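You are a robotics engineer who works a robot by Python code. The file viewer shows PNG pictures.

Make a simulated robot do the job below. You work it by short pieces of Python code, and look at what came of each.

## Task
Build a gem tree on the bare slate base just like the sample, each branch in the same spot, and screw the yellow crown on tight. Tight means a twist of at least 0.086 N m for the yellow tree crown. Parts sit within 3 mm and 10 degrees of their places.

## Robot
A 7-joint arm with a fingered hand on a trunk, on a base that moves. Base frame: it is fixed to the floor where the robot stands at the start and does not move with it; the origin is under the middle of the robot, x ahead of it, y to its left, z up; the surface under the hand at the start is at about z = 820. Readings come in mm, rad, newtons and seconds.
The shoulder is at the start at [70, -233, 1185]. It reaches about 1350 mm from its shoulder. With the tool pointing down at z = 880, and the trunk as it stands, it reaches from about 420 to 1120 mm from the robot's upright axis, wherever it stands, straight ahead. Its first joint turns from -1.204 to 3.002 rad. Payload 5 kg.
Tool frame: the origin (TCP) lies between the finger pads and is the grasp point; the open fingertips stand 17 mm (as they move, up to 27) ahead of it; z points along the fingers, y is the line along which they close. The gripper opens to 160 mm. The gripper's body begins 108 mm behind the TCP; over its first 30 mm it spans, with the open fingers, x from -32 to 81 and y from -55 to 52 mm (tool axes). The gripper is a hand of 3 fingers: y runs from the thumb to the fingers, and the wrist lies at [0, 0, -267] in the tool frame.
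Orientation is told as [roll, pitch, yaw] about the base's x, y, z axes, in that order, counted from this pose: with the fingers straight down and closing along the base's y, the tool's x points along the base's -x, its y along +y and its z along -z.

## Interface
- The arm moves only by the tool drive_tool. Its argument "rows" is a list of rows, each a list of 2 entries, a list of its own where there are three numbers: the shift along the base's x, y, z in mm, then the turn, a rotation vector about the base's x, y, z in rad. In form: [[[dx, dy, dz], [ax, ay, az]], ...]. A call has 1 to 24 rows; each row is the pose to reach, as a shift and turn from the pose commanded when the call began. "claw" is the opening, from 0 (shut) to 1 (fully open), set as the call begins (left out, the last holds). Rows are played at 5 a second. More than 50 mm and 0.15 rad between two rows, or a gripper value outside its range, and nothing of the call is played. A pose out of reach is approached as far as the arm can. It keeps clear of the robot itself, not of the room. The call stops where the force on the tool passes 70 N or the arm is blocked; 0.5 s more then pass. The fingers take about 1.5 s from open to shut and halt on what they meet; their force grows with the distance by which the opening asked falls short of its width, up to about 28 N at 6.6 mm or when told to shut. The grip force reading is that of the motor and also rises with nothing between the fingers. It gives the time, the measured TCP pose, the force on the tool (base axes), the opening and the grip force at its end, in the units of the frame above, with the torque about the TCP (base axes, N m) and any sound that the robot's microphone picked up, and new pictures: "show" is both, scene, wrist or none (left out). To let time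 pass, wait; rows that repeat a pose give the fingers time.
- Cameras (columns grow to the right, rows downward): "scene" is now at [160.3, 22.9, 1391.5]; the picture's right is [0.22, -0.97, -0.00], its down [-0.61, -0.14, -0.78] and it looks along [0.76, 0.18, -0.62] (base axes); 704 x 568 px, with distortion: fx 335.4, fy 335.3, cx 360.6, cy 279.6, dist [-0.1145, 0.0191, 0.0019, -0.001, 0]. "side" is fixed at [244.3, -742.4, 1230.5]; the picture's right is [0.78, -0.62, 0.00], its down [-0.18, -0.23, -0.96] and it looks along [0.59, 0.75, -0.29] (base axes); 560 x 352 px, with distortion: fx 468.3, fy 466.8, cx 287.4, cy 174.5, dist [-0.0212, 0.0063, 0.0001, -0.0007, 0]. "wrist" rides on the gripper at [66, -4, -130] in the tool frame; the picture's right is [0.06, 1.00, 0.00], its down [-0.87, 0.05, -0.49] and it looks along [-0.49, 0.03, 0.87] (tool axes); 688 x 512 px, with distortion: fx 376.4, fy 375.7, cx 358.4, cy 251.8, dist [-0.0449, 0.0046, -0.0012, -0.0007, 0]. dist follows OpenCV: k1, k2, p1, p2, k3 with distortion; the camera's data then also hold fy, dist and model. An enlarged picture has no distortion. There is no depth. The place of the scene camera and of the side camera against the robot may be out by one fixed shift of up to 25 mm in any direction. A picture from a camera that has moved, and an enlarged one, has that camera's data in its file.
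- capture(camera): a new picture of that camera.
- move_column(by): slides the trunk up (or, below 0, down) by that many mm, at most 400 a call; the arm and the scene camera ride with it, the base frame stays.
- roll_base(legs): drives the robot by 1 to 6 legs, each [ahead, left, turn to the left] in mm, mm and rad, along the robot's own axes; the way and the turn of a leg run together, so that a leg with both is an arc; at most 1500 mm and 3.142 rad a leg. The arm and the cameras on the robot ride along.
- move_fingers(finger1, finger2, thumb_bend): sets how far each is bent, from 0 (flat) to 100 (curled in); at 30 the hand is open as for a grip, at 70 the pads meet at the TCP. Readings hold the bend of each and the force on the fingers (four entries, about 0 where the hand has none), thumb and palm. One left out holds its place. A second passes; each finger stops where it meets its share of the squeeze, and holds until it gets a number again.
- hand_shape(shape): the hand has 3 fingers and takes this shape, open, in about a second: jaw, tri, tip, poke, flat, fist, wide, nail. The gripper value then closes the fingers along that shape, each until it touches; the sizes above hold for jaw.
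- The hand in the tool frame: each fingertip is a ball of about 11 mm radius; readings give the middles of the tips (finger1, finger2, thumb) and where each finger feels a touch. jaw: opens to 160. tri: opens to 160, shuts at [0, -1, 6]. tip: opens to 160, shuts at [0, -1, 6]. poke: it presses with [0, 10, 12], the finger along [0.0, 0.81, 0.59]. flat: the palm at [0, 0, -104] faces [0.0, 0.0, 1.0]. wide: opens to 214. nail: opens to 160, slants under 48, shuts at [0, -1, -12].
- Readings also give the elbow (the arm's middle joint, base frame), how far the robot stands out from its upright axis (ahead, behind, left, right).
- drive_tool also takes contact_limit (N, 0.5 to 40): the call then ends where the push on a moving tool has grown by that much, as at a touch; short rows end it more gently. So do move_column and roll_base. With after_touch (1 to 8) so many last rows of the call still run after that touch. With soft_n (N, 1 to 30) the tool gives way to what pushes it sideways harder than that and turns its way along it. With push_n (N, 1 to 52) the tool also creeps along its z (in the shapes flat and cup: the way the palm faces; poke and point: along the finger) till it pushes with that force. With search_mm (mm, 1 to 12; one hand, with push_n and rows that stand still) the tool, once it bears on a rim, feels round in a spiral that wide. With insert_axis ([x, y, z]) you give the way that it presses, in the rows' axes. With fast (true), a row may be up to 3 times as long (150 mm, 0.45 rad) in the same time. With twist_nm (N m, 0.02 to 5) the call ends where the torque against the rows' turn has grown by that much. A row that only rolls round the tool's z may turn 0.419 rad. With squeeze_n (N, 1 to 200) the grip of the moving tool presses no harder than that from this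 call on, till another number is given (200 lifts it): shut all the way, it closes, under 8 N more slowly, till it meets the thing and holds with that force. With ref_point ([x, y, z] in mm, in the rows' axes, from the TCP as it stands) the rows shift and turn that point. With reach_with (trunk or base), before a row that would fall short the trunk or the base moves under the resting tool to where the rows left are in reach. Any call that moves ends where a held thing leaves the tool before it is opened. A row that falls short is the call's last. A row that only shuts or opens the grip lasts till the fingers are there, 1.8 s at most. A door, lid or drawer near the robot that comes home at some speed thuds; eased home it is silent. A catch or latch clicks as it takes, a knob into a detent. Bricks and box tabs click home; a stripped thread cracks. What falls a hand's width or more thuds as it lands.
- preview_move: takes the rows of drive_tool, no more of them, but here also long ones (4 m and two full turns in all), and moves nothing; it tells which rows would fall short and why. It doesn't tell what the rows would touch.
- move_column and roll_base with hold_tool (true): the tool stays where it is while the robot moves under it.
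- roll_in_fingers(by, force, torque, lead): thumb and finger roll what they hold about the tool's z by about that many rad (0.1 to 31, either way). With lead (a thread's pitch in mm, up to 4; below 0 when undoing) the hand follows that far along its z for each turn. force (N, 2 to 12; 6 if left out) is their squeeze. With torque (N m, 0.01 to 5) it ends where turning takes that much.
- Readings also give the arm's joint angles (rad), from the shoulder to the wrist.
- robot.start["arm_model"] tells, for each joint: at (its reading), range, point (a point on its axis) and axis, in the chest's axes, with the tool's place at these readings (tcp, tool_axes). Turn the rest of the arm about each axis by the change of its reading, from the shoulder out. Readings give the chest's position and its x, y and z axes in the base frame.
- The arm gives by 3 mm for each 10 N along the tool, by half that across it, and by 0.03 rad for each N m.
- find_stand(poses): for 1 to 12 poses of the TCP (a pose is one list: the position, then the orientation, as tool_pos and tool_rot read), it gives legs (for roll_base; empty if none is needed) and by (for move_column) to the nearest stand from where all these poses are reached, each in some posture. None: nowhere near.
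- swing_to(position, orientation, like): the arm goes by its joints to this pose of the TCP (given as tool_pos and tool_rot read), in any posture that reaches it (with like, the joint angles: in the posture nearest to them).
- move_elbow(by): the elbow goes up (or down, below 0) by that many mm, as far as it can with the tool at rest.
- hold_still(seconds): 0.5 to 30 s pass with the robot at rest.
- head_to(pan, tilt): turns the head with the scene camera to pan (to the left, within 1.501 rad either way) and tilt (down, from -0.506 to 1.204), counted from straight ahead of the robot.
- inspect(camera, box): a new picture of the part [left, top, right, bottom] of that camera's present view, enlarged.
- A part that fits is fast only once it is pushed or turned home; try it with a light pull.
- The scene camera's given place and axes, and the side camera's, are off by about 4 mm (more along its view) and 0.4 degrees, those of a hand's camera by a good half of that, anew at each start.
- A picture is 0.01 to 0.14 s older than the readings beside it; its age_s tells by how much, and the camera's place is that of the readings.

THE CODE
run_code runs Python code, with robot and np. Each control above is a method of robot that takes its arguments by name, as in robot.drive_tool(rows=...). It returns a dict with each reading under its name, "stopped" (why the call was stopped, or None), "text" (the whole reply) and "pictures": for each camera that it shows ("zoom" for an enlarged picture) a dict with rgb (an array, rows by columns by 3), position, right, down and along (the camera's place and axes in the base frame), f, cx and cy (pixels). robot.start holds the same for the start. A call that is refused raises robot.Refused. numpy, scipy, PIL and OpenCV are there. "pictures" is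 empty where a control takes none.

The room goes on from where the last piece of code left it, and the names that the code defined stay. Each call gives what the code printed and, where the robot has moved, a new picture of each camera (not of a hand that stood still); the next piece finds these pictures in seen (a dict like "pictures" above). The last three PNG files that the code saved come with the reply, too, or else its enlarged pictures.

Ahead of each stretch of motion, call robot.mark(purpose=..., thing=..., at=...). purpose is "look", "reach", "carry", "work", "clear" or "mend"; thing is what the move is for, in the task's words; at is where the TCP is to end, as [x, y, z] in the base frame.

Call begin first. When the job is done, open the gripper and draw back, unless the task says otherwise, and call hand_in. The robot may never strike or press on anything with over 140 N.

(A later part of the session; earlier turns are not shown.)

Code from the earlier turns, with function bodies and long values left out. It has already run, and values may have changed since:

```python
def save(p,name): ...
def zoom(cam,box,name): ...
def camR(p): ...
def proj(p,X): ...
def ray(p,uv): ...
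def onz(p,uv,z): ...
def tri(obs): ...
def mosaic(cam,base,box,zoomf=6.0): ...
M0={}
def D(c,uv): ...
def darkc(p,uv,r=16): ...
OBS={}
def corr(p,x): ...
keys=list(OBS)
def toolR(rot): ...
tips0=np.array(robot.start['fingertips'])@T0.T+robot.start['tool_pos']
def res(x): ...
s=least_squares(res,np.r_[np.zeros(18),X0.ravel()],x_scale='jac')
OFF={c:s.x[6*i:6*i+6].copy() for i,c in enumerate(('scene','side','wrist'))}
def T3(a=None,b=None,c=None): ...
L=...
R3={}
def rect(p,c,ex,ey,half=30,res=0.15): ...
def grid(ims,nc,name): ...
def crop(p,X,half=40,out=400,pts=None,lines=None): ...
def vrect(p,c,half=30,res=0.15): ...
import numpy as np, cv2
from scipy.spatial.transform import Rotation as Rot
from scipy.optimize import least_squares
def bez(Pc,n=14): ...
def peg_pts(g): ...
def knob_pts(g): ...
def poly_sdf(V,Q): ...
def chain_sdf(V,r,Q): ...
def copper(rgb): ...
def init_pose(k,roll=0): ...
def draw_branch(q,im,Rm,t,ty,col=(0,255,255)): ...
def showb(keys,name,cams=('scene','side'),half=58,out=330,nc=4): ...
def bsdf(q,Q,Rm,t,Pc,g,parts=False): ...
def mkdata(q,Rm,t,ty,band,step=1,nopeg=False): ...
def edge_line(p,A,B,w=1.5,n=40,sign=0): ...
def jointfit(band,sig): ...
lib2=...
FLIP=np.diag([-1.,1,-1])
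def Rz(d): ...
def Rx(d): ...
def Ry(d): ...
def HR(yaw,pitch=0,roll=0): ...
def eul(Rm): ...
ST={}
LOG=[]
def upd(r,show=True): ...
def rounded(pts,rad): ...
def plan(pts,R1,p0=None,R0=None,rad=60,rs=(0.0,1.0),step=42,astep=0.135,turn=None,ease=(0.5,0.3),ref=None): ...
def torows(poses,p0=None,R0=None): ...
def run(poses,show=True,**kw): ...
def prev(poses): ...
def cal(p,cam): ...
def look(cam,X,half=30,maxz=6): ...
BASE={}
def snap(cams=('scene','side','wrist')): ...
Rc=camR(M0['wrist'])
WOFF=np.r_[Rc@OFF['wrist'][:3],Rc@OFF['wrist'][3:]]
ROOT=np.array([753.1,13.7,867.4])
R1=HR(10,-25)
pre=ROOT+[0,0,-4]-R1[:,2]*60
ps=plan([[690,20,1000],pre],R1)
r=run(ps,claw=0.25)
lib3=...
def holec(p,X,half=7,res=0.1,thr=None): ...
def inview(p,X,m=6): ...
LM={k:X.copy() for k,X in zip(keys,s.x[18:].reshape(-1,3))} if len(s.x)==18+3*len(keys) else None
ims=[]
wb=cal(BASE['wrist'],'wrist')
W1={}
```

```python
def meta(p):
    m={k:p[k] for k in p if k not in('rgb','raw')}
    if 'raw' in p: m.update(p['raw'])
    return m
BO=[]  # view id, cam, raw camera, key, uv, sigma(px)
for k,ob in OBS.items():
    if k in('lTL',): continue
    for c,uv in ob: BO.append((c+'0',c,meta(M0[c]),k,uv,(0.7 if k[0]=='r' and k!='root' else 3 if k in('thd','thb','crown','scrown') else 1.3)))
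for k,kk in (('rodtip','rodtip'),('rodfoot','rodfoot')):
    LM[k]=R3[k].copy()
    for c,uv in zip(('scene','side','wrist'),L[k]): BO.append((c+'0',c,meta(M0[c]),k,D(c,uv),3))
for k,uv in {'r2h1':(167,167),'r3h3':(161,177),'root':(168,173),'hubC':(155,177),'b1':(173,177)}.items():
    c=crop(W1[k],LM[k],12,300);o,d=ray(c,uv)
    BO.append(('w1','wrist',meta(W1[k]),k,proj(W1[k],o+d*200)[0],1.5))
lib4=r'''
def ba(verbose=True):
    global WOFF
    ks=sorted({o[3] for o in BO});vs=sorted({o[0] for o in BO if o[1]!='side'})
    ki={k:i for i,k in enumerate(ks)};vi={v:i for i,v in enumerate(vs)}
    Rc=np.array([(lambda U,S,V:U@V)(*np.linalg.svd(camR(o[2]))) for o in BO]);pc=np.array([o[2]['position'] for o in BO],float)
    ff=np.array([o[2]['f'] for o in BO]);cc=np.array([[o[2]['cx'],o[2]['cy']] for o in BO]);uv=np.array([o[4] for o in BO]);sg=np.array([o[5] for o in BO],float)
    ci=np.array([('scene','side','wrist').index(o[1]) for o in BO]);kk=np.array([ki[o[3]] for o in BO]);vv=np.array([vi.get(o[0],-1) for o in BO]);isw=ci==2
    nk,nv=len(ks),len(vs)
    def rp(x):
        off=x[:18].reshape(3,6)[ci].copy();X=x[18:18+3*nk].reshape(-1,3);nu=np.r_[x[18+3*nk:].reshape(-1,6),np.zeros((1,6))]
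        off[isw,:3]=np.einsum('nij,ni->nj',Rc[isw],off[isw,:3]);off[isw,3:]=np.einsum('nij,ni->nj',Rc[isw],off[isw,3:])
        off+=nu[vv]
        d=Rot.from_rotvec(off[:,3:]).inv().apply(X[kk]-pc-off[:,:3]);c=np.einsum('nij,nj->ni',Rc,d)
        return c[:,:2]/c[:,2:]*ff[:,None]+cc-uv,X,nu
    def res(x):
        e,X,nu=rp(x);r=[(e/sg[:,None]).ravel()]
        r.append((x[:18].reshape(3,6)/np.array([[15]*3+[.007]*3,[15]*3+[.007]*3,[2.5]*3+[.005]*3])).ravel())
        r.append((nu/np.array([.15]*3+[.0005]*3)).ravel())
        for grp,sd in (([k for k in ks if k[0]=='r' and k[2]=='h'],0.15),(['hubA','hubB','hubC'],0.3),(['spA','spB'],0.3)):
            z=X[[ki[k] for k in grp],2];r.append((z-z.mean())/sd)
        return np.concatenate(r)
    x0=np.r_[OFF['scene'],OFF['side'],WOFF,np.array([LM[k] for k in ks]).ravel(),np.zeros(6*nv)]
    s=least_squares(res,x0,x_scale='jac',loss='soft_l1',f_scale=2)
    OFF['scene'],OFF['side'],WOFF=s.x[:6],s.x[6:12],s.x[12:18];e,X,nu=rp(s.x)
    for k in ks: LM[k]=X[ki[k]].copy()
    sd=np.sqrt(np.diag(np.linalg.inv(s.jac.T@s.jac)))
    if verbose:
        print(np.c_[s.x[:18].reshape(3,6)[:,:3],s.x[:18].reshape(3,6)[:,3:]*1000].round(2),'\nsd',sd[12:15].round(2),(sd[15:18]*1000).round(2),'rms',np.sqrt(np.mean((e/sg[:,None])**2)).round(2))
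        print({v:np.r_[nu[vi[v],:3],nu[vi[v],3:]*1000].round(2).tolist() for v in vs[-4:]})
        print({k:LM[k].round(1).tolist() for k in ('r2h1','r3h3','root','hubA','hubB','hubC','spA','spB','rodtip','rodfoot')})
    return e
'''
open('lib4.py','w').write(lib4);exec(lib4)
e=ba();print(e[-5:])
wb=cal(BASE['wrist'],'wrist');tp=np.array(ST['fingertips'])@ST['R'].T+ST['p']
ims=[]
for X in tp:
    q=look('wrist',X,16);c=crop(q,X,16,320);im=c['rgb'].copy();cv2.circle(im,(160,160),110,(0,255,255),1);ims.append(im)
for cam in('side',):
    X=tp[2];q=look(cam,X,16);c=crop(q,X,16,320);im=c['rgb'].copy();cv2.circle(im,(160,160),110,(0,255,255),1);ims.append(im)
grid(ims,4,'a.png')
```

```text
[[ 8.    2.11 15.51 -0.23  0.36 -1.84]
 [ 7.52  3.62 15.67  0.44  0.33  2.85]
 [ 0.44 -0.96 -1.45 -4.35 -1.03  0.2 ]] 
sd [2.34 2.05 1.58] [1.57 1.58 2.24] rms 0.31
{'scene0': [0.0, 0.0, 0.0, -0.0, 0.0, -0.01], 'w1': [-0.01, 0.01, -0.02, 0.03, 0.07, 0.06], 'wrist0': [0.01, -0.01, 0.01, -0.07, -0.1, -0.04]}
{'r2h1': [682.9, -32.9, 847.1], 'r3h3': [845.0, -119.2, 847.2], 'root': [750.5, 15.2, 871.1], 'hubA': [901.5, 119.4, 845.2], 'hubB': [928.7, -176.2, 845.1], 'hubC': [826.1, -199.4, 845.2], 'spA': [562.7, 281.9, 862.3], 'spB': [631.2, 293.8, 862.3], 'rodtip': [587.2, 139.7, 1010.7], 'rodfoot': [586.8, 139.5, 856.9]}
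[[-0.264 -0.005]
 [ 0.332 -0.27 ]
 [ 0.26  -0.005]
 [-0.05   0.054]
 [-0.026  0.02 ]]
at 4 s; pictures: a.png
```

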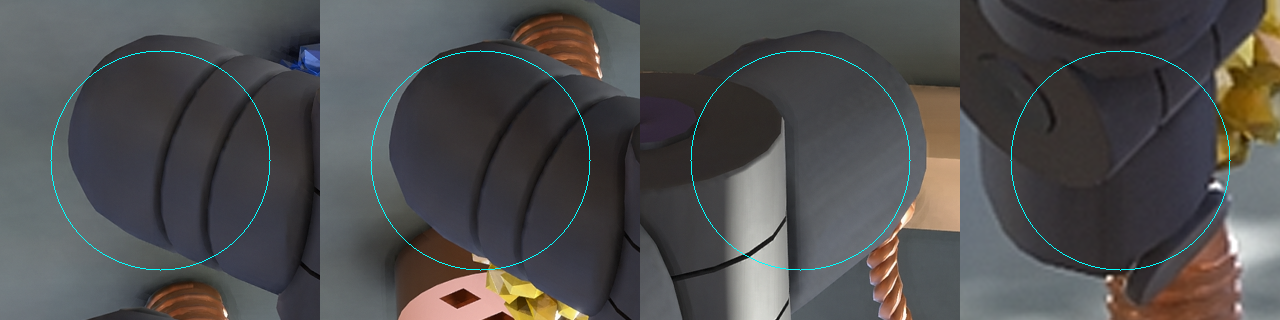

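```python
lib4=lib4.replace("        return np.concatenate(r)\n","        for k,(Xf,sd) in FIX.items(): r.append((X[ki[k]]-Xf)/sd)\n        return np.concatenate(r)\n")
open('lib4.py','w').write(lib4);exec(lib4)
FIX={}
for i,(a,b) in enumerate(((0.7,-1.7),(0.8,-1.5),(1.0,-1.4))):
    X=tp[i];q=look('wrist',X,16);c=crop(q,X,16,320);o,d=ray(c,(159.5+a*10,159.5+b*10))
    k='tip1_%d'%i;LM[k]=X.copy();FIX[k]=(X.copy(),0.8);BO.append(('w1','wrist',meta(q),k,proj(q,o+d*150)[0],2))
e=ba()
C0={c:cal(M0[c],c) for c in M0}
ims=[]
for cam,i in (('side',0),('side',1),('side',2),('scene',0),('scene',2),('wrist',0)):
    c=crop(C0[cam],tips0[i],16,240);im=c['rgb'].copy();cv2.circle(im,(120,120),int(82.5),(0,255,255),1);ims.append(im)
grid(ims,6,'a.png')
```

```text
[[ 9.56  2.1  16.28 -0.39  0.43 -2.86]
 [ 8.25  4.41 16.63  0.4   0.34  1.92]
 [-0.31  0.56 -1.61 -4.16 -1.79  0.93]] 
sd [0.55 0.56 1.27] [1.5  1.2  1.85] rms 0.3
{'scene0': [0.0, 0.0, 0.0, -0.0, 0.0, -0.01], 'w1': [-0.0, 0.01, -0.02, 0.03, 0.08, 0.08], 'wrist0': [0.01, -0.02, 0.02, -0.08, -0.11, -0.07]}
{'r2h1': [683.7, -33.5, 848.6], 'r3h3': [845.5, -119.8, 848.6], 'root': [751.3, 14.5, 872.5], 'hubA': [902.1, 118.4, 846.7], 'hubB': [929.0, -176.9, 846.6], 'hubC': [826.5, -199.9, 846.7], 'spA': [563.9, 281.0, 863.7], 'spB': [632.4, 292.9, 863.7], 'rodtip': [588.3, 139.1, 1011.9], 'rodfoot': [587.9, 138.8, 858.3]}
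at 4 s; pictures: a.png
```

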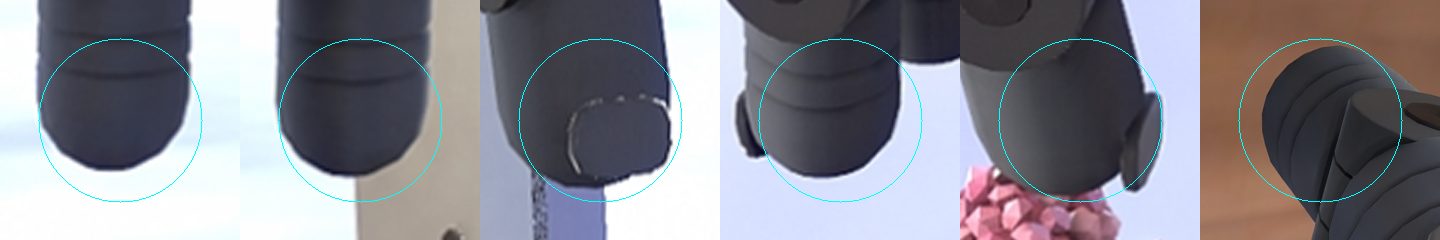

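```python
for k in FIX: FIX[k]=(FIX[k][0],2.0)
e=ba()
R1=HR(10,0)
g=LM['root']+[0,0,1.5]-R1[:,1]*3.2
robot.mark(purpose='reach',thing='tree root',at=g.tolist())
ps=plan([g+[0,0,30],g],R1,rad=25,rs=(0,0.62),step=25,astep=0.1)
r=run(ps,claw=0.16)
```

```text
[[ 9.28  2.03 16.08 -0.39  0.39 -2.6 ]
 [ 8.2   4.19 16.43  0.38  0.33  2.17]
 [-0.22  0.24 -1.53 -4.22 -1.62  0.71]] 
sd [1.1  1.06 1.48] [1.53 1.29 2.02] rms 0.3
{'scene0': [0.0, 0.0, 0.0, -0.0, 0.0, -0.01], 'w1': [-0.01, 0.01, -0.02, 0.03, 0.08, 0.08], 'wrist0': [0.01, -0.02, 0.02, -0.08, -0.11, -0.06]}
{'r2h1': [683.6, -33.4, 848.3], 'r3h3': [845.5, -119.7, 848.3], 'root': [751.1, 14.6, 872.2], 'hubA': [902.0, 118.6, 846.4], 'hubB': [929.0, -176.8, 846.3], 'hubC': [826.5, -199.9, 846.4], 'spA': [563.7, 281.1, 863.4], 'spB': [632.2, 293.0, 863.4], 'rodtip': [588.1, 139.1, 1011.6], 'rodfoot': [587.7, 138.9, 858.0]}
t 5.9 stop None p [751.1, 11.7, 874.5] rpy [-0.3  0.   9.7] F [-0.2, 0.7, 0.0] T [-0.03, -0.01, 0.01] open 25.7 gf 0.2 ff [0.0, 0.0, 0.0, 0.0, 0.0, 0.1] 
  tips [[14.4, 23.7, 5.5], [-15.4, 23.3, 5.5], [0.3, -24.2, 5.3]] q [1.984, 0.276, -2.054, 1.759, -1.145, 0.318, 1.285] {"joints allow a turn about the tool's z of": [1.745, -4.538]}
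at 6 s; pictures: scene, wrist, side
```

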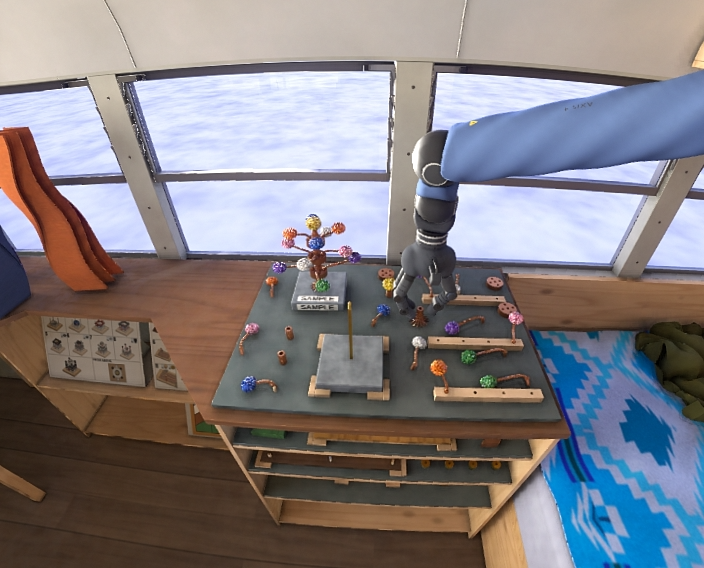

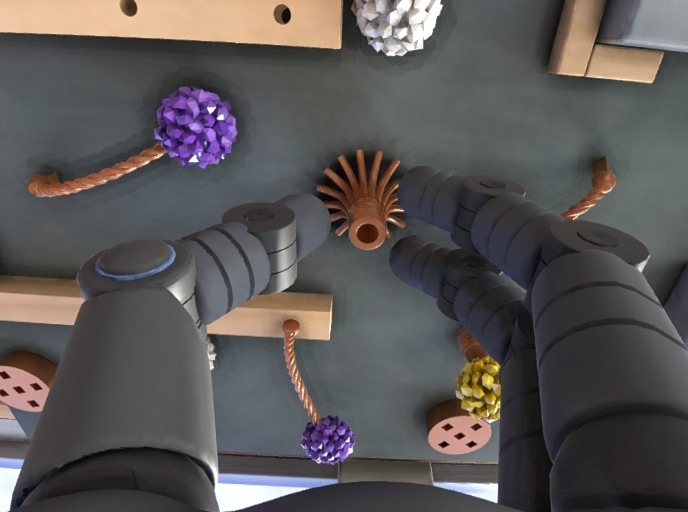

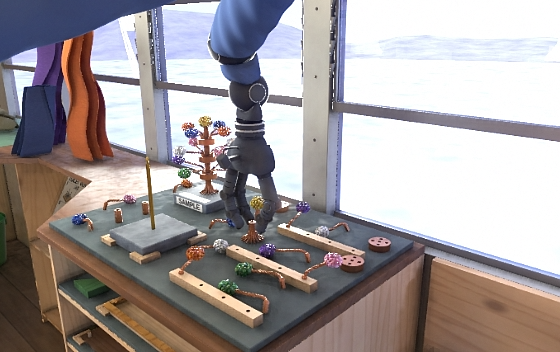

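```python
lib5=r'''
def addview(vid,ks,cam='wrist',name='a.png',half=8):
    ims=[];b=cal(BASE[cam],cam)
    for k in ks:
        if not inview(b,LM[k],8): print(k,'not in view');continue
        q=look(cam,LM[k],10);X=LM[k].copy();h=holec(q,X,8)
        if h is not None: h=holec(q,h[0],7)
        im=rect(q,X,(1,0,0),(0,1,0),8,0.1).copy()
        if h is not None and 20<h[1]<65:
            BO.append((vid,cam,meta(q),k,proj(q,h[0])[0],1.5 if cam=='wrist' else 0.7));d=(h[0]-X)/0.1;cv2.drawMarker(im,(int(80+d[0]),int(80-d[1])),(0,255,255),0,14)
            print(k,(h[0]-X).round(2)[:2],round(h[1],1),end='; ')
        else: print(k,'failed',h)
        cv2.putText(im,k,(2,12),0,0.45,(255,255,255),1);ims.append(im)
    print()
    if ims and name: grid(ims,8,name)
'''
open('lib5.py','w').write(lib5);exec(lib5)
snap()
addview('w2',['r2h1','r2h2','root','hubA','hubB','r3h4'])
e=ba()
q1=look('side',ST['p']+[0,0,40],90);q2=look('scene',ST['p']+[0,0,40],90)
grid([crop(q1,ST['p']+[0,0,40],90,500)['rgb'],crop(q2,ST['p']+[0,0,40],90,500)['rgb']],2,'b.png')
print((LM['root']-ST['p'])@ST['R'])
```

```text
r2h1 [-1.05  0.66] 29.7; r2h2 failed None
root [-1.79  0.24] 60.2; hubA failed None
hubB failed None
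r3h4 not in view

[[ 7.52  1.19 18.64  1.45  1.52 -4.07]
 [ 5.04  3.96 16.73  2.06  0.54  0.46]
 [-0.95  0.49 -4.35 -3.11 -1.29  3.38]] 
sd [1.1  0.75 0.96] [1.43 1.06 1.69] rms 0.33
{'scene0': [0.0, 0.0, 0.0, 0.01, 0.01, -0.02], 'w1': [-0.05, 0.2, -0.02, 0.24, 0.03, 0.19], 'w2': [0.09, -0.21, 0.06, -0.32, -0.16, -0.02], 'wrist0': [-0.03, 0.01, -0.04, 0.04, 0.08, -0.08]}
{'r2h1': [681.4, -34.1, 849.8], 'r3h3': [843.0, -120.5, 849.7], 'root': [748.7, 13.7, 874.1], 'hubA': [900.3, 117.7, 847.8], 'hubB': [926.4, -177.8, 847.6], 'hubC': [823.9, -200.6, 847.6], 'spA': [562.1, 281.1, 865.3], 'spB': [630.7, 292.8, 865.3], 'rodtip': [586.4, 138.5, 1013.5], 'rodfoot': [585.8, 138.6, 859.8]}
[2.022 2.415 0.368]
at 6 s; pictures: a.png, b.png
```

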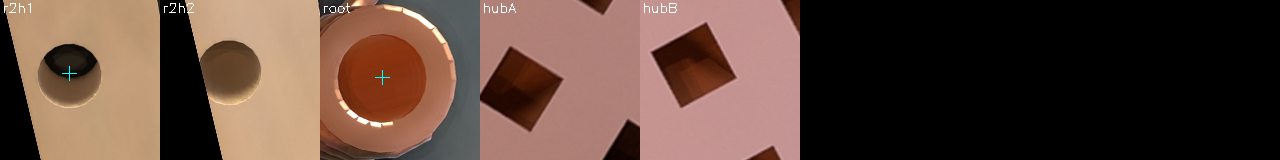

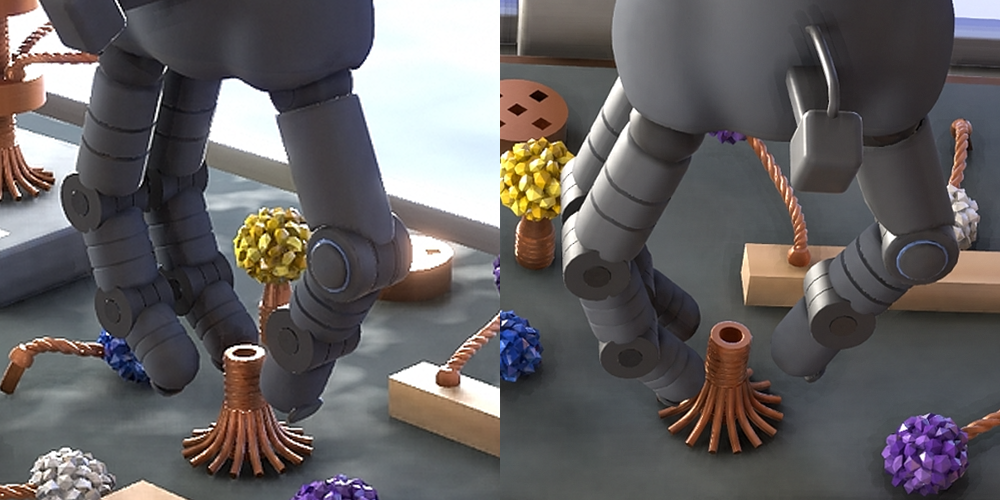

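```python
addview('w2',['hubA','hubB'],name=None)
e=ba()
print([(o[0],o[3],x.round(1).tolist()) for o,x in zip(BO,e) if o[0] in('w1','w2')])
print((LM['root']-ST['p'])@ST['R'])
```

```text
hubA [-1.86 -0.49] 39.7; hubB [-0.57  0.43] 40.7; 
[[ 6.59  0.99 19.24  1.97  1.66 -4.44]
 [ 3.86  3.1  16.65  2.51  0.49  0.05]
 [-1.11  0.35 -5.05 -3.29 -0.61  4.54]] 
sd [1.1  0.71 0.78] [1.39 1.01 1.54] rms 0.36
{'scene0': [0.0, 0.0, 0.0, 0.01, 0.01, -0.02], 'w1': [-0.05, 0.19, -0.03, 0.22, 0.1, 0.12], 'w2': [0.09, -0.2, 0.07, -0.1, -0.23, -0.09], 'wrist0': [-0.04, 0.01, -0.04, -0.1, 0.11, 0.04]}
{'r2h1': [680.9, -34.2, 849.6], 'r3h3': [842.7, -120.8, 849.6], 'root': [748.7, 13.7, 873.8], 'hubA': [899.9, 117.6, 847.5], 'hubB': [926.1, -178.3, 847.5], 'hubC': [823.5, -201.0, 847.4], 'spA': [561.7, 281.3, 865.3], 'spB': [630.4, 293.1, 865.3], 'rodtip': [585.9, 138.4, 1013.6], 'rodfoot': [585.4, 138.6, 859.7]}
[('w1', 'r2h1', [0.9, -0.1]), ('w1', 'r3h3', [0.1, -0.1]), ('w1', 'root', [0.6, -0.3]), ('w1', 'hubC', [-0.3, 0.3]), ('w1', 'b1', [-0.3, -0.1]), ('w1', 'tip1_0', [-0.0, 0.1]), ('w1', 'tip1_1', [-0.0, 0.0]), ('w1', 'tip1_2', [0.1, 0.1]), ('w2', 'r2h1', [-1.0, -0.0]), ('w2', 'root', [-0.3, 0.1]), ('w2', 'hubA', [-0.3, 1.2]), ('w2', 'hubB', [0.3, -0.3])]
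[2.022 2.412 0.655]
at 6 s; pictures: 118_zoom.png, 119_zoom.png
```

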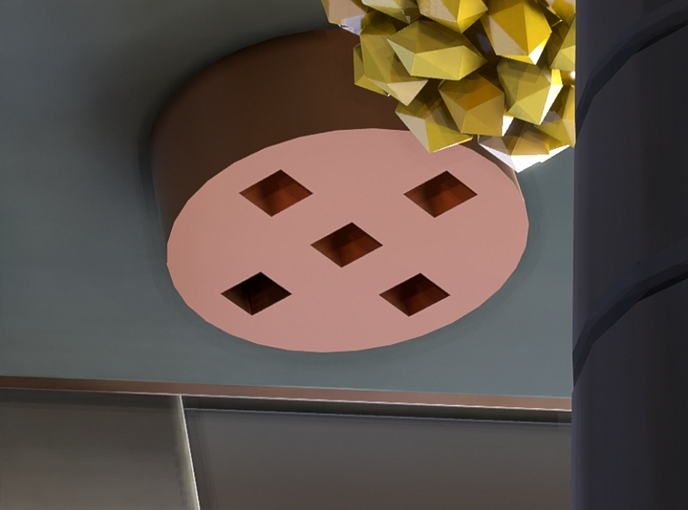

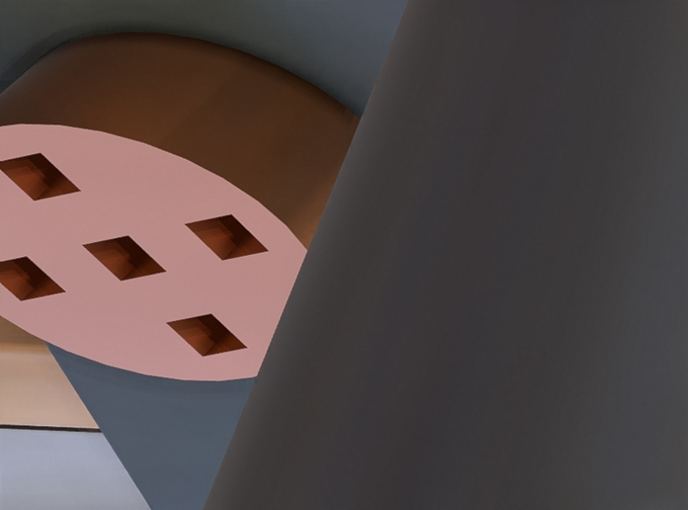

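```python
g=ST['p']+ST['R']@[2.2,-0.5,0.5]
robot.mark(purpose='reach',thing='tree root',at=g.tolist())
r=run([(g,ST['R'])]*3,claw=0.0,squeeze_n=10)
snap()
X=ST['p']+[0,0,-12]
grid([crop(look(c,X,40),X,40,400)['rgb'] for c in('scene','side','wrist')],3,'a.png')
```

```text
t 6.9 stop None p [749.2, 10.3, 874.1] rpy [-0.3 -0.1  9.7] F [-0.5, 0.8, 0.9] T [-0.01, -0.02, -0.01] open 2.1 gf 4.0 ff [0.0, 1.2, 0.1, 0.1, 1.2, 0.1] 
  tips [[15.2, 9.9, 6.7], [-14.6, 14.7, 7.5], [0.4, -14.8, 4.8]] q [1.984, 0.279, -2.054, 1.766, -1.145, 0.314, 1.286] {'mean force': [0.28, -0.07, 0.26], 'touch': [None, [-10.8, 7.0, 7.2], [-1.5, -5.2, 5.3]], "joints allow a turn about the tool's z of": [1.745, -4.538]}
at 7 s; pictures: scene, wrist, side, a.png
```

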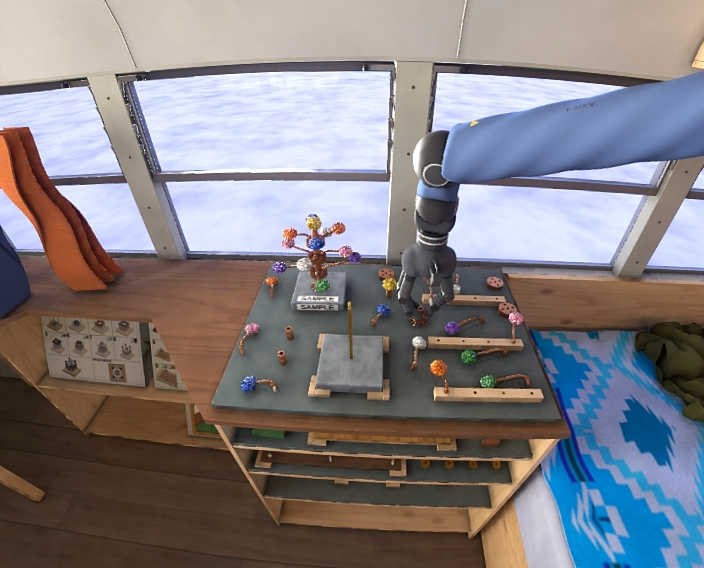

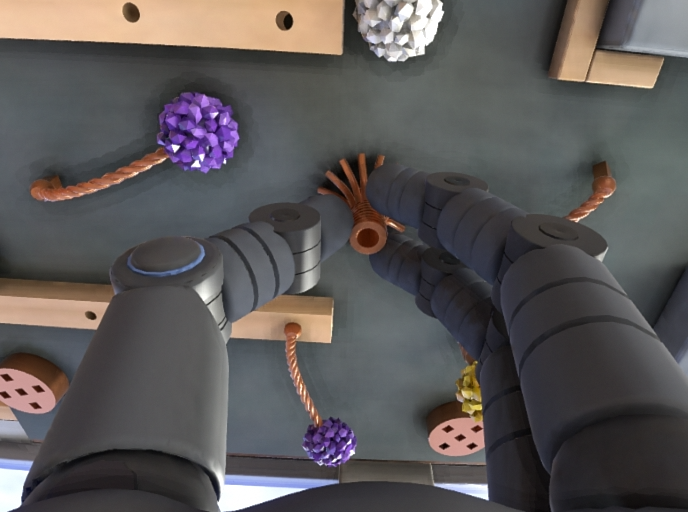

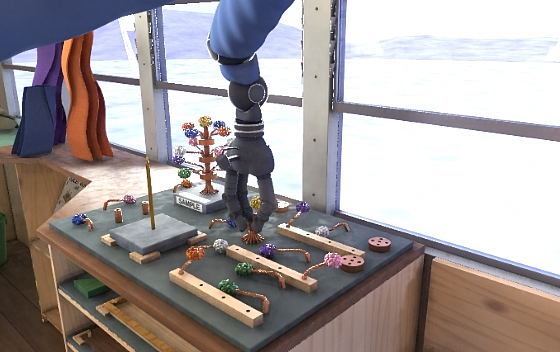

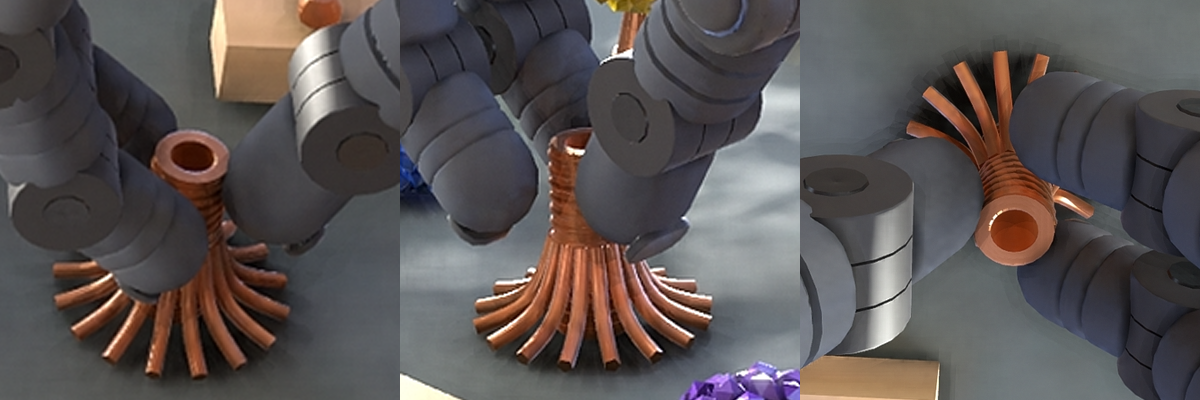

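```python
r=robot.capture(camera='wrist');print(r['text'],r.keys())
X=LM['root']
obs=[]
for c in('scene','wrist'):
    q=look(c,X,12);h=holec(q,X,8);print(c,h,(h[0]-ST['p'])@ST['R'] if h else None);obs.append((q,proj(q,h[0])[0]))
X,e=tri(obs);print(X,e,(X-ST['p'])@ST['R'])
tp=np.array(ST['fingertips'])@ST['R'].T+ST['p']
ims=[]
for c in('scene','side','wrist'):
    q=crop(look(c,ST['p'],34),ST['p']-[0,0,4],34,500);im=q['rgb'].copy()
    for T in tp:
        uv=proj(q,T)[0];cv2.circle(im,tuple(np.round(uv).astype(int).tolist()),int(9.5*q['f']/((T-q['position'])@q['along'])),(0,255,255),1)
    ims.append(im)
grid(ims,3,'a.png')
```

```text
taken dict_keys(['stopped', 'text', 'taken', 'pictures'])
scene (array([748.573,  13.278, 873.833]), 58.400000000000006) [0.114 3.043 0.252]
wrist (array([749.422,  13.236, 873.833]), 61.45) [-0.715  2.857  0.254]
[750.053  13.34  872.509] [0.089 0.089] [-1.352  2.86   1.58 ]
at 7 s; pictures: a.png
```

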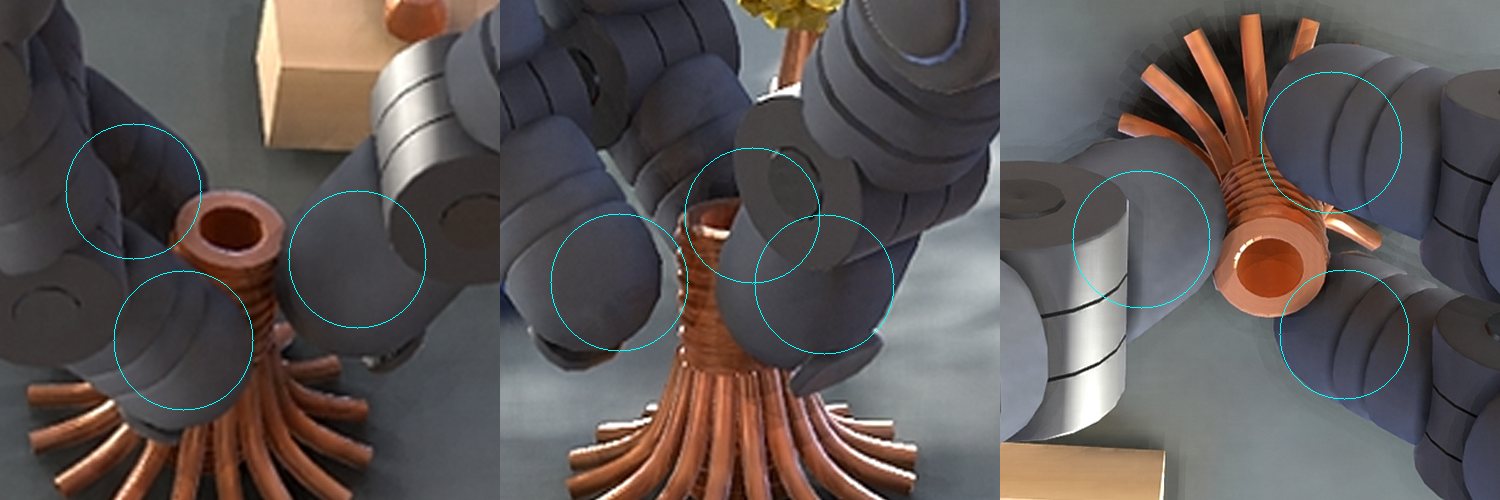

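```python
Xr=ST['p']+ST['R']@[-3.0,2.4,0.6];FIX['root']=(Xr,np.array([0.6,0.8,5]))
for k in list(FIX):
    if k.startswith('tip'): FIX[k]=(FIX[k][0],4.0)
e=ba()
g=ST['p']+[0,0,40]
robot.mark(purpose='carry',thing='tree root',at=[588,138,910])
r=run([(ST['p']+[0,0,z],ST['R']) for z in (0,4,14,28,40)],claw=0.0)
snap()
X=ST['p']+[0,0,-15]
grid([crop(look(c,X,40),X,40,400)['rgb'] for c in('scene','side','wrist')],3,'a.png')
```

```text
[[ 8.02  0.04 19.09  1.93  1.48 -3.97]
 [ 5.67  2.24 16.64  2.47  0.39  0.53]
 [-2.12  1.37 -4.38 -3.29 -0.27  4.22]] 
sd [0.79 0.74 0.78] [1.38 1.01 1.52] rms 0.37
{'scene0': [0.0, 0.0, 0.0, 0.01, 0.01, -0.02], 'w1': [-0.04, 0.18, -0.14, 0.28, 0.37, 0.1], 'w2': [0.13, -0.21, 0.17, -0.15, -0.35, -0.11], 'wrist0': [-0.02, 0.03, -0.02, -0.12, -0.03, 0.12]}
{'r2h1': [682.4, -34.9, 849.6], 'r3h3': [844.2, -121.5, 849.6], 'root': [750.2, 13.1, 873.8], 'hubA': [901.2, 117.0, 847.7], 'hubB': [927.6, -178.9, 847.6], 'hubC': [825.0, -201.7, 847.6], 'spA': [563.0, 280.4, 865.4], 'spB': [631.7, 292.2, 865.4], 'rodtip': [587.3, 137.6, 1013.7], 'rodfoot': [586.8, 137.8, 859.8]}
t 8.3 stop None p [749.2, 9.7, 913.7] rpy [-0.3 -0.1  9.9] F [0.0, 0.4, 0.3] T [0.01, 0.01, 0.01] open 2.1 gf 4.8 ff [0.0, 3.8, 0.0, 0.1, 3.6, 0.0] 
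  tips [[13.8, 8.0, 5.4], [-14.6, 13.0, 7.3], [0.1, -13.0, 4.1]] q [2.025, 0.288, -2.025, 1.768, -1.182, 0.358, 1.279] {'touch': [None, [-8.0, 8.2, 6.9], [-2.9, -3.4, 5.7]], "joints allow a turn about the tool's z of": [1.745, -4.538]}
at 8 s; pictures: scene, wrist, side, a.png
```

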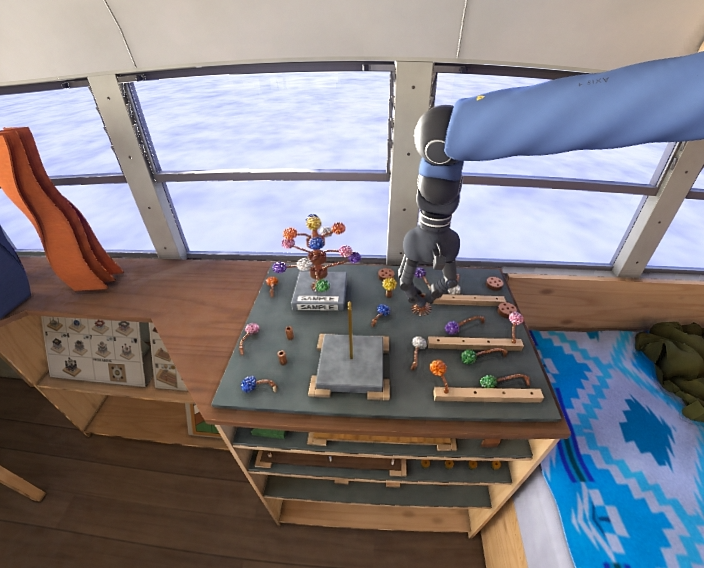

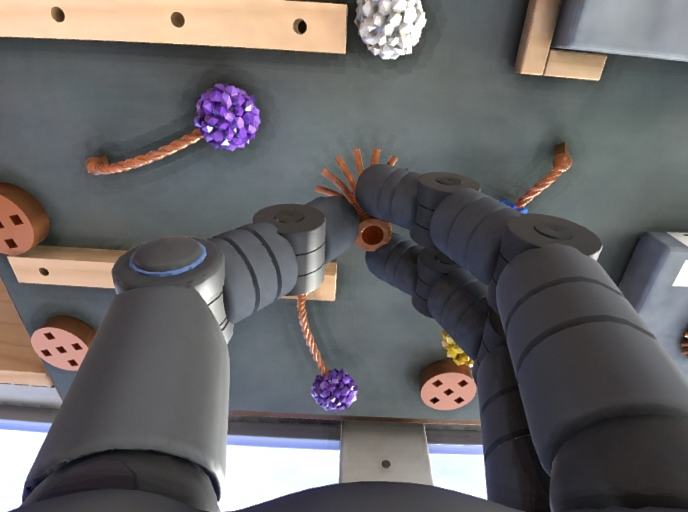

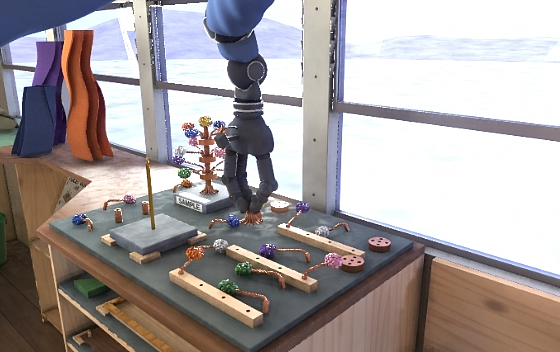

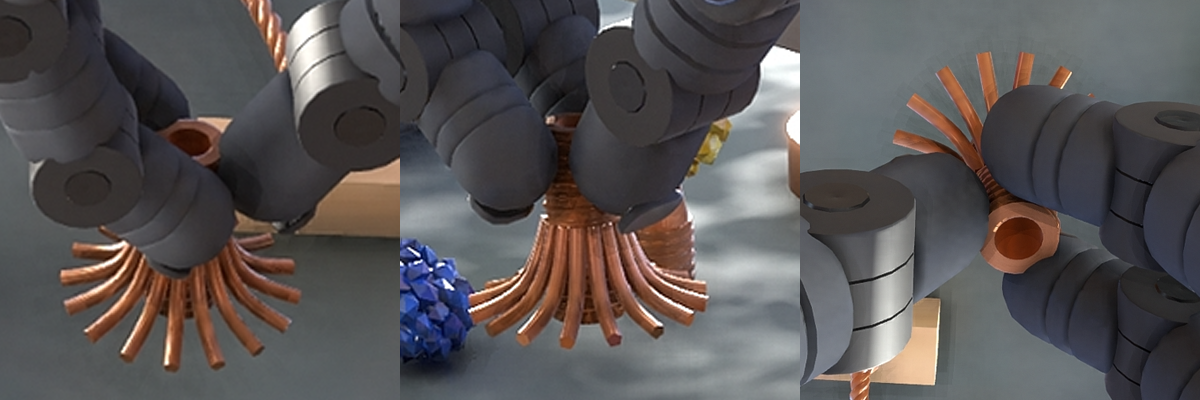

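```python
addview('w3',['r2h1','r2h2','r2h3','r3h4','hubA','hubB'],name='b.png')
e=ba()
tgt=np.r_[LM['rodtip'][:2],LM['rodtip'][2]+42+13]-ST['R']@[-3,3,0]
robot.mark(purpose='carry',thing='tree root',at=tgt.tolist())
ps=plan([[730,25,tgt[2]+5],tgt],HR(10),rad=110,step=35)
r=run(ps)
snap()
X=LM['rodtip']+[0,0,20]
QQ={c:look(c,X,40) for c in('scene','side','wrist')}
CC={c:crop(QQ[c],X,40,500) for c in QQ}
grid([CC[c]['rgb'] for c in CC],3,'a.png')
```

```text
r2h1 [ 1.72 -0.83] 30.1; r2h2 failed None
r2h3 failed None
r3h4 failed None
hubA [ 1.43 -0.47] 40.4; hubB [ 1.82 -0.4 ] 40.6; 
[[ 7.29 -0.93 18.06  1.48  1.33 -1.66]
 [ 6.94 -0.06 15.68  2.13  0.3   2.97]
 [-1.85  0.22 -3.4  -3.12  0.76  2.15]] 
sd [0.78 0.88 0.83] [1.42 1.05 1.61] rms 0.43
{'w1': [0.01, 0.01, -0.14, 0.08, 0.36, 0.02], 'w2': [0.94, -0.31, 0.09, -0.19, -0.53, 0.06], 'w3': [-0.53, 0.28, 0.02, 0.45, 0.47, -0.24], 'wrist0': [0.02, 0.0, 0.02, -0.34, -0.28, 0.21]}
{'r2h1': [682.8, -35.1, 847.8], 'r3h3': [845.1, -121.4, 847.8], 'root': [750.6, 13.3, 872.0], 'hubA': [901.5, 117.7, 845.9], 'hubB': [928.8, -178.6, 845.8], 'hubC': [826.0, -201.9, 845.9], 'spA': [562.4, 280.5, 863.4], 'spB': [631.2, 292.5, 863.4], 'rodtip': [587.1, 137.6, 1012.0], 'rodfoot': [586.5, 137.8, 857.9]}
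t 11.0 stop None p [585.5, 133.8, 1066.7] rpy [-0.3 -0.1  9.7] F [0.9, -0.5, -0.1] T [0.02, -0.01, 0.02] open 1.3 gf 4.0 ff [0.0, 3.8, 0.0, 0.1, 3.5, 0.0] 
  tips [[13.8, 8.0, 5.4], [-14.6, 13.0, 7.3], [-0.4, -13.6, 4.9]] q [2.25, 0.159, -1.813, 1.95, -1.197, 0.569, 1.646] {'touch': [None, [-8.2, 7.7, 7.0], [-1.9, -2.7, 5.3]], "joints allow a turn about the tool's z of": [1.396, -4.887]}
at 11 s; pictures: scene, wrist, side, b.png, a.png
```

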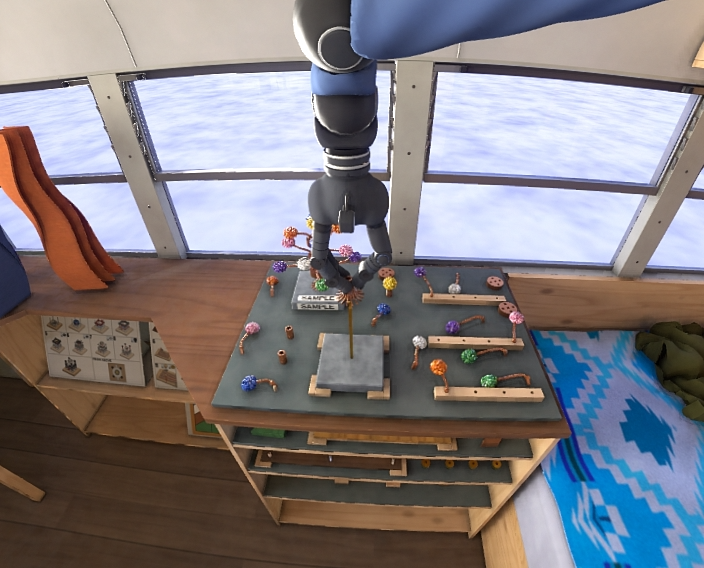

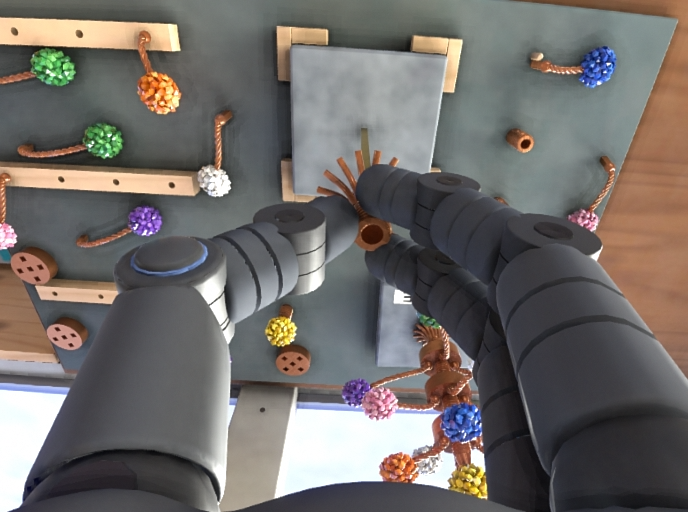

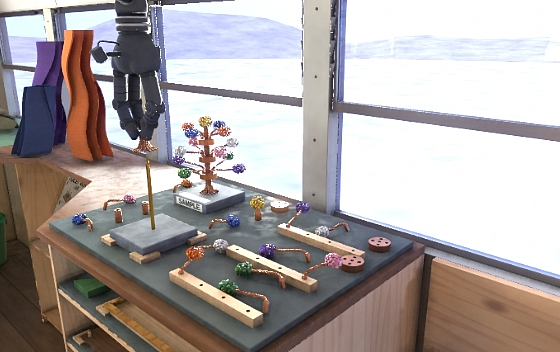

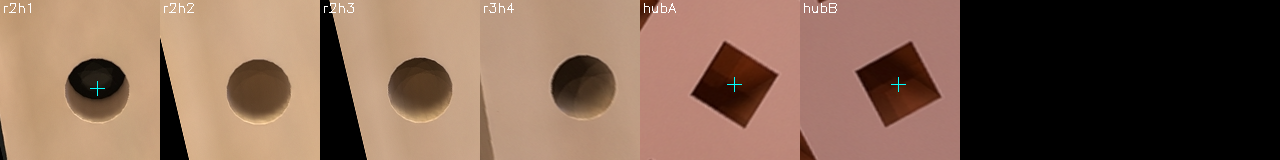

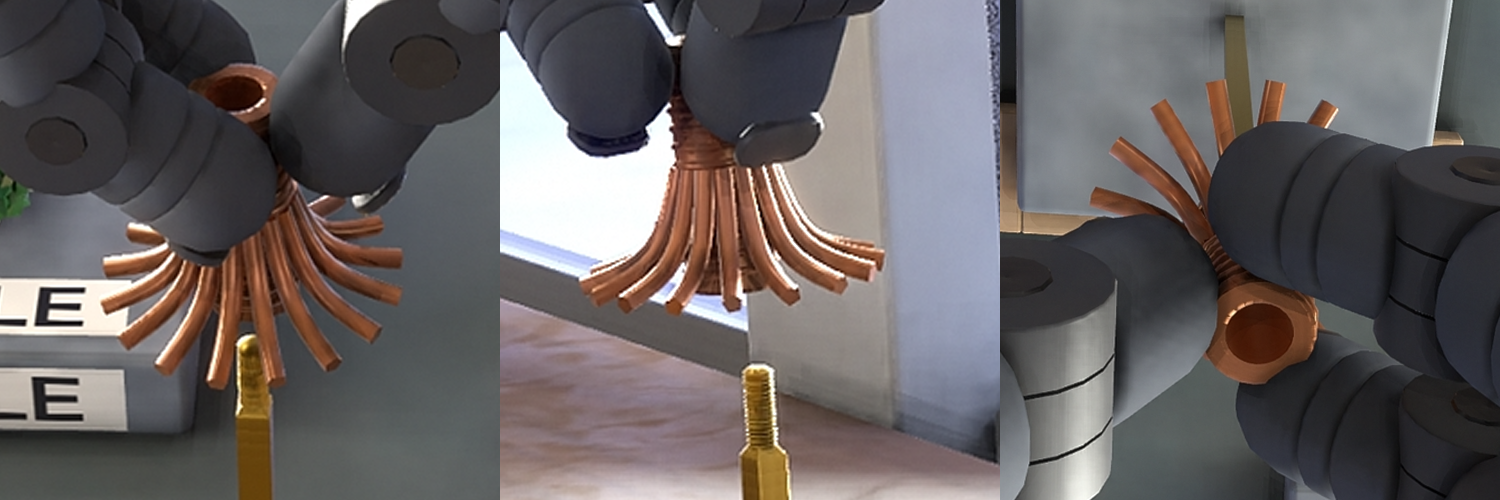

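```python
lib4=lib4.replace("np.array([.15]*3+[.0005]*3)","np.array([.6]*3+[.0015]*3)");open('lib4.py','w').write(lib4);exec(lib4)
FIX['root']=(FIX['root'][0],np.array([1.0,1.0,5]))
Xb,e1=tri([(CC['scene'],(253,283)),(CC['side'],(233.5,272))])
Xt,e2=tri([(CC['scene'],(234,95)),(CC['wrist'],(262,333))])
Xr,e3=tri([(CC['scene'],(248,341)),(CC['side'],(259,367))])
print(Xb,e1,Xt,e2,Xr,e3);ax=(Xt-Xb)/np.linalg.norm(Xt-Xb);print(ax,np.linalg.norm(Xt-Xb),(Xt-ST['p'])@ST['R'],(Xb-ST['p'])@ST['R'])
# model overlay
def ring(c,ax,r,n=60):
    a=np.cross(ax,[1,0,0]);a/=np.linalg.norm(a);b=np.cross(ax,a);t=np.linspace(0,2*np.pi,n)[:,None];return c+r*(np.cos(t)*a+np.sin(t)*b)
def dl(im,q,X,col=(0,255,255),closed=False): cv2.polylines(im,[np.round(proj(q,X)*16).astype(np.int32)],closed,col,1,cv2.LINE_AA,4)
ims=[]
for c in CC:
    im=CC[c]['rgb'].copy();dl(im,CC[c],ring(Xb,ax,24));dl(im,CC[c],ring(Xt,ax,4.4));dl(im,CC[c],ring(Xb+ax*17.5,ax,7.7));dl(im,CC[c],np.array([Xr,Xr-[0,0,154]]),(255,0,0));ims.append(im)
grid(ims,3,'a.png')
addview('w4',['r2h1','r2h2','r2h3','r1h2','r1h3','r3h4','hubA','hubB','hubC','spA'],name='b.png')
```

```text
[ 583.224  136.067 1028.904] [0.339 0.339] [ 584.869  138.316 1065.089] [0.322 0.322] [ 587.365  138.406 1012.165] [0.279 0.279]
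[0.045 0.062 0.997] 36.29181895107056 [-0.139  4.565  1.589] [ 1.935  2.808 37.779]
r2h1 [ 1.29 -0.58] 28.5; r2h2 [ 1.33 -0.67] 27.2; r2h3 [ 1.37 -0.39] 26.7; r1h2 [ 1.11 -0.56] 27.4; r1h3 [ 1.09 -0.49] 26.4; r3h4 [ 1.65 -0.51] 27.8; hubA [ 1.99 -0.3 ] 39.2; hubB [ 1.41 -0.71] 39.0; hubC [ 1.71 -0.55] 39.6; spA [ 0.64 -0.15] 61.3;
at 11 s; pictures: a.png, b.png
```

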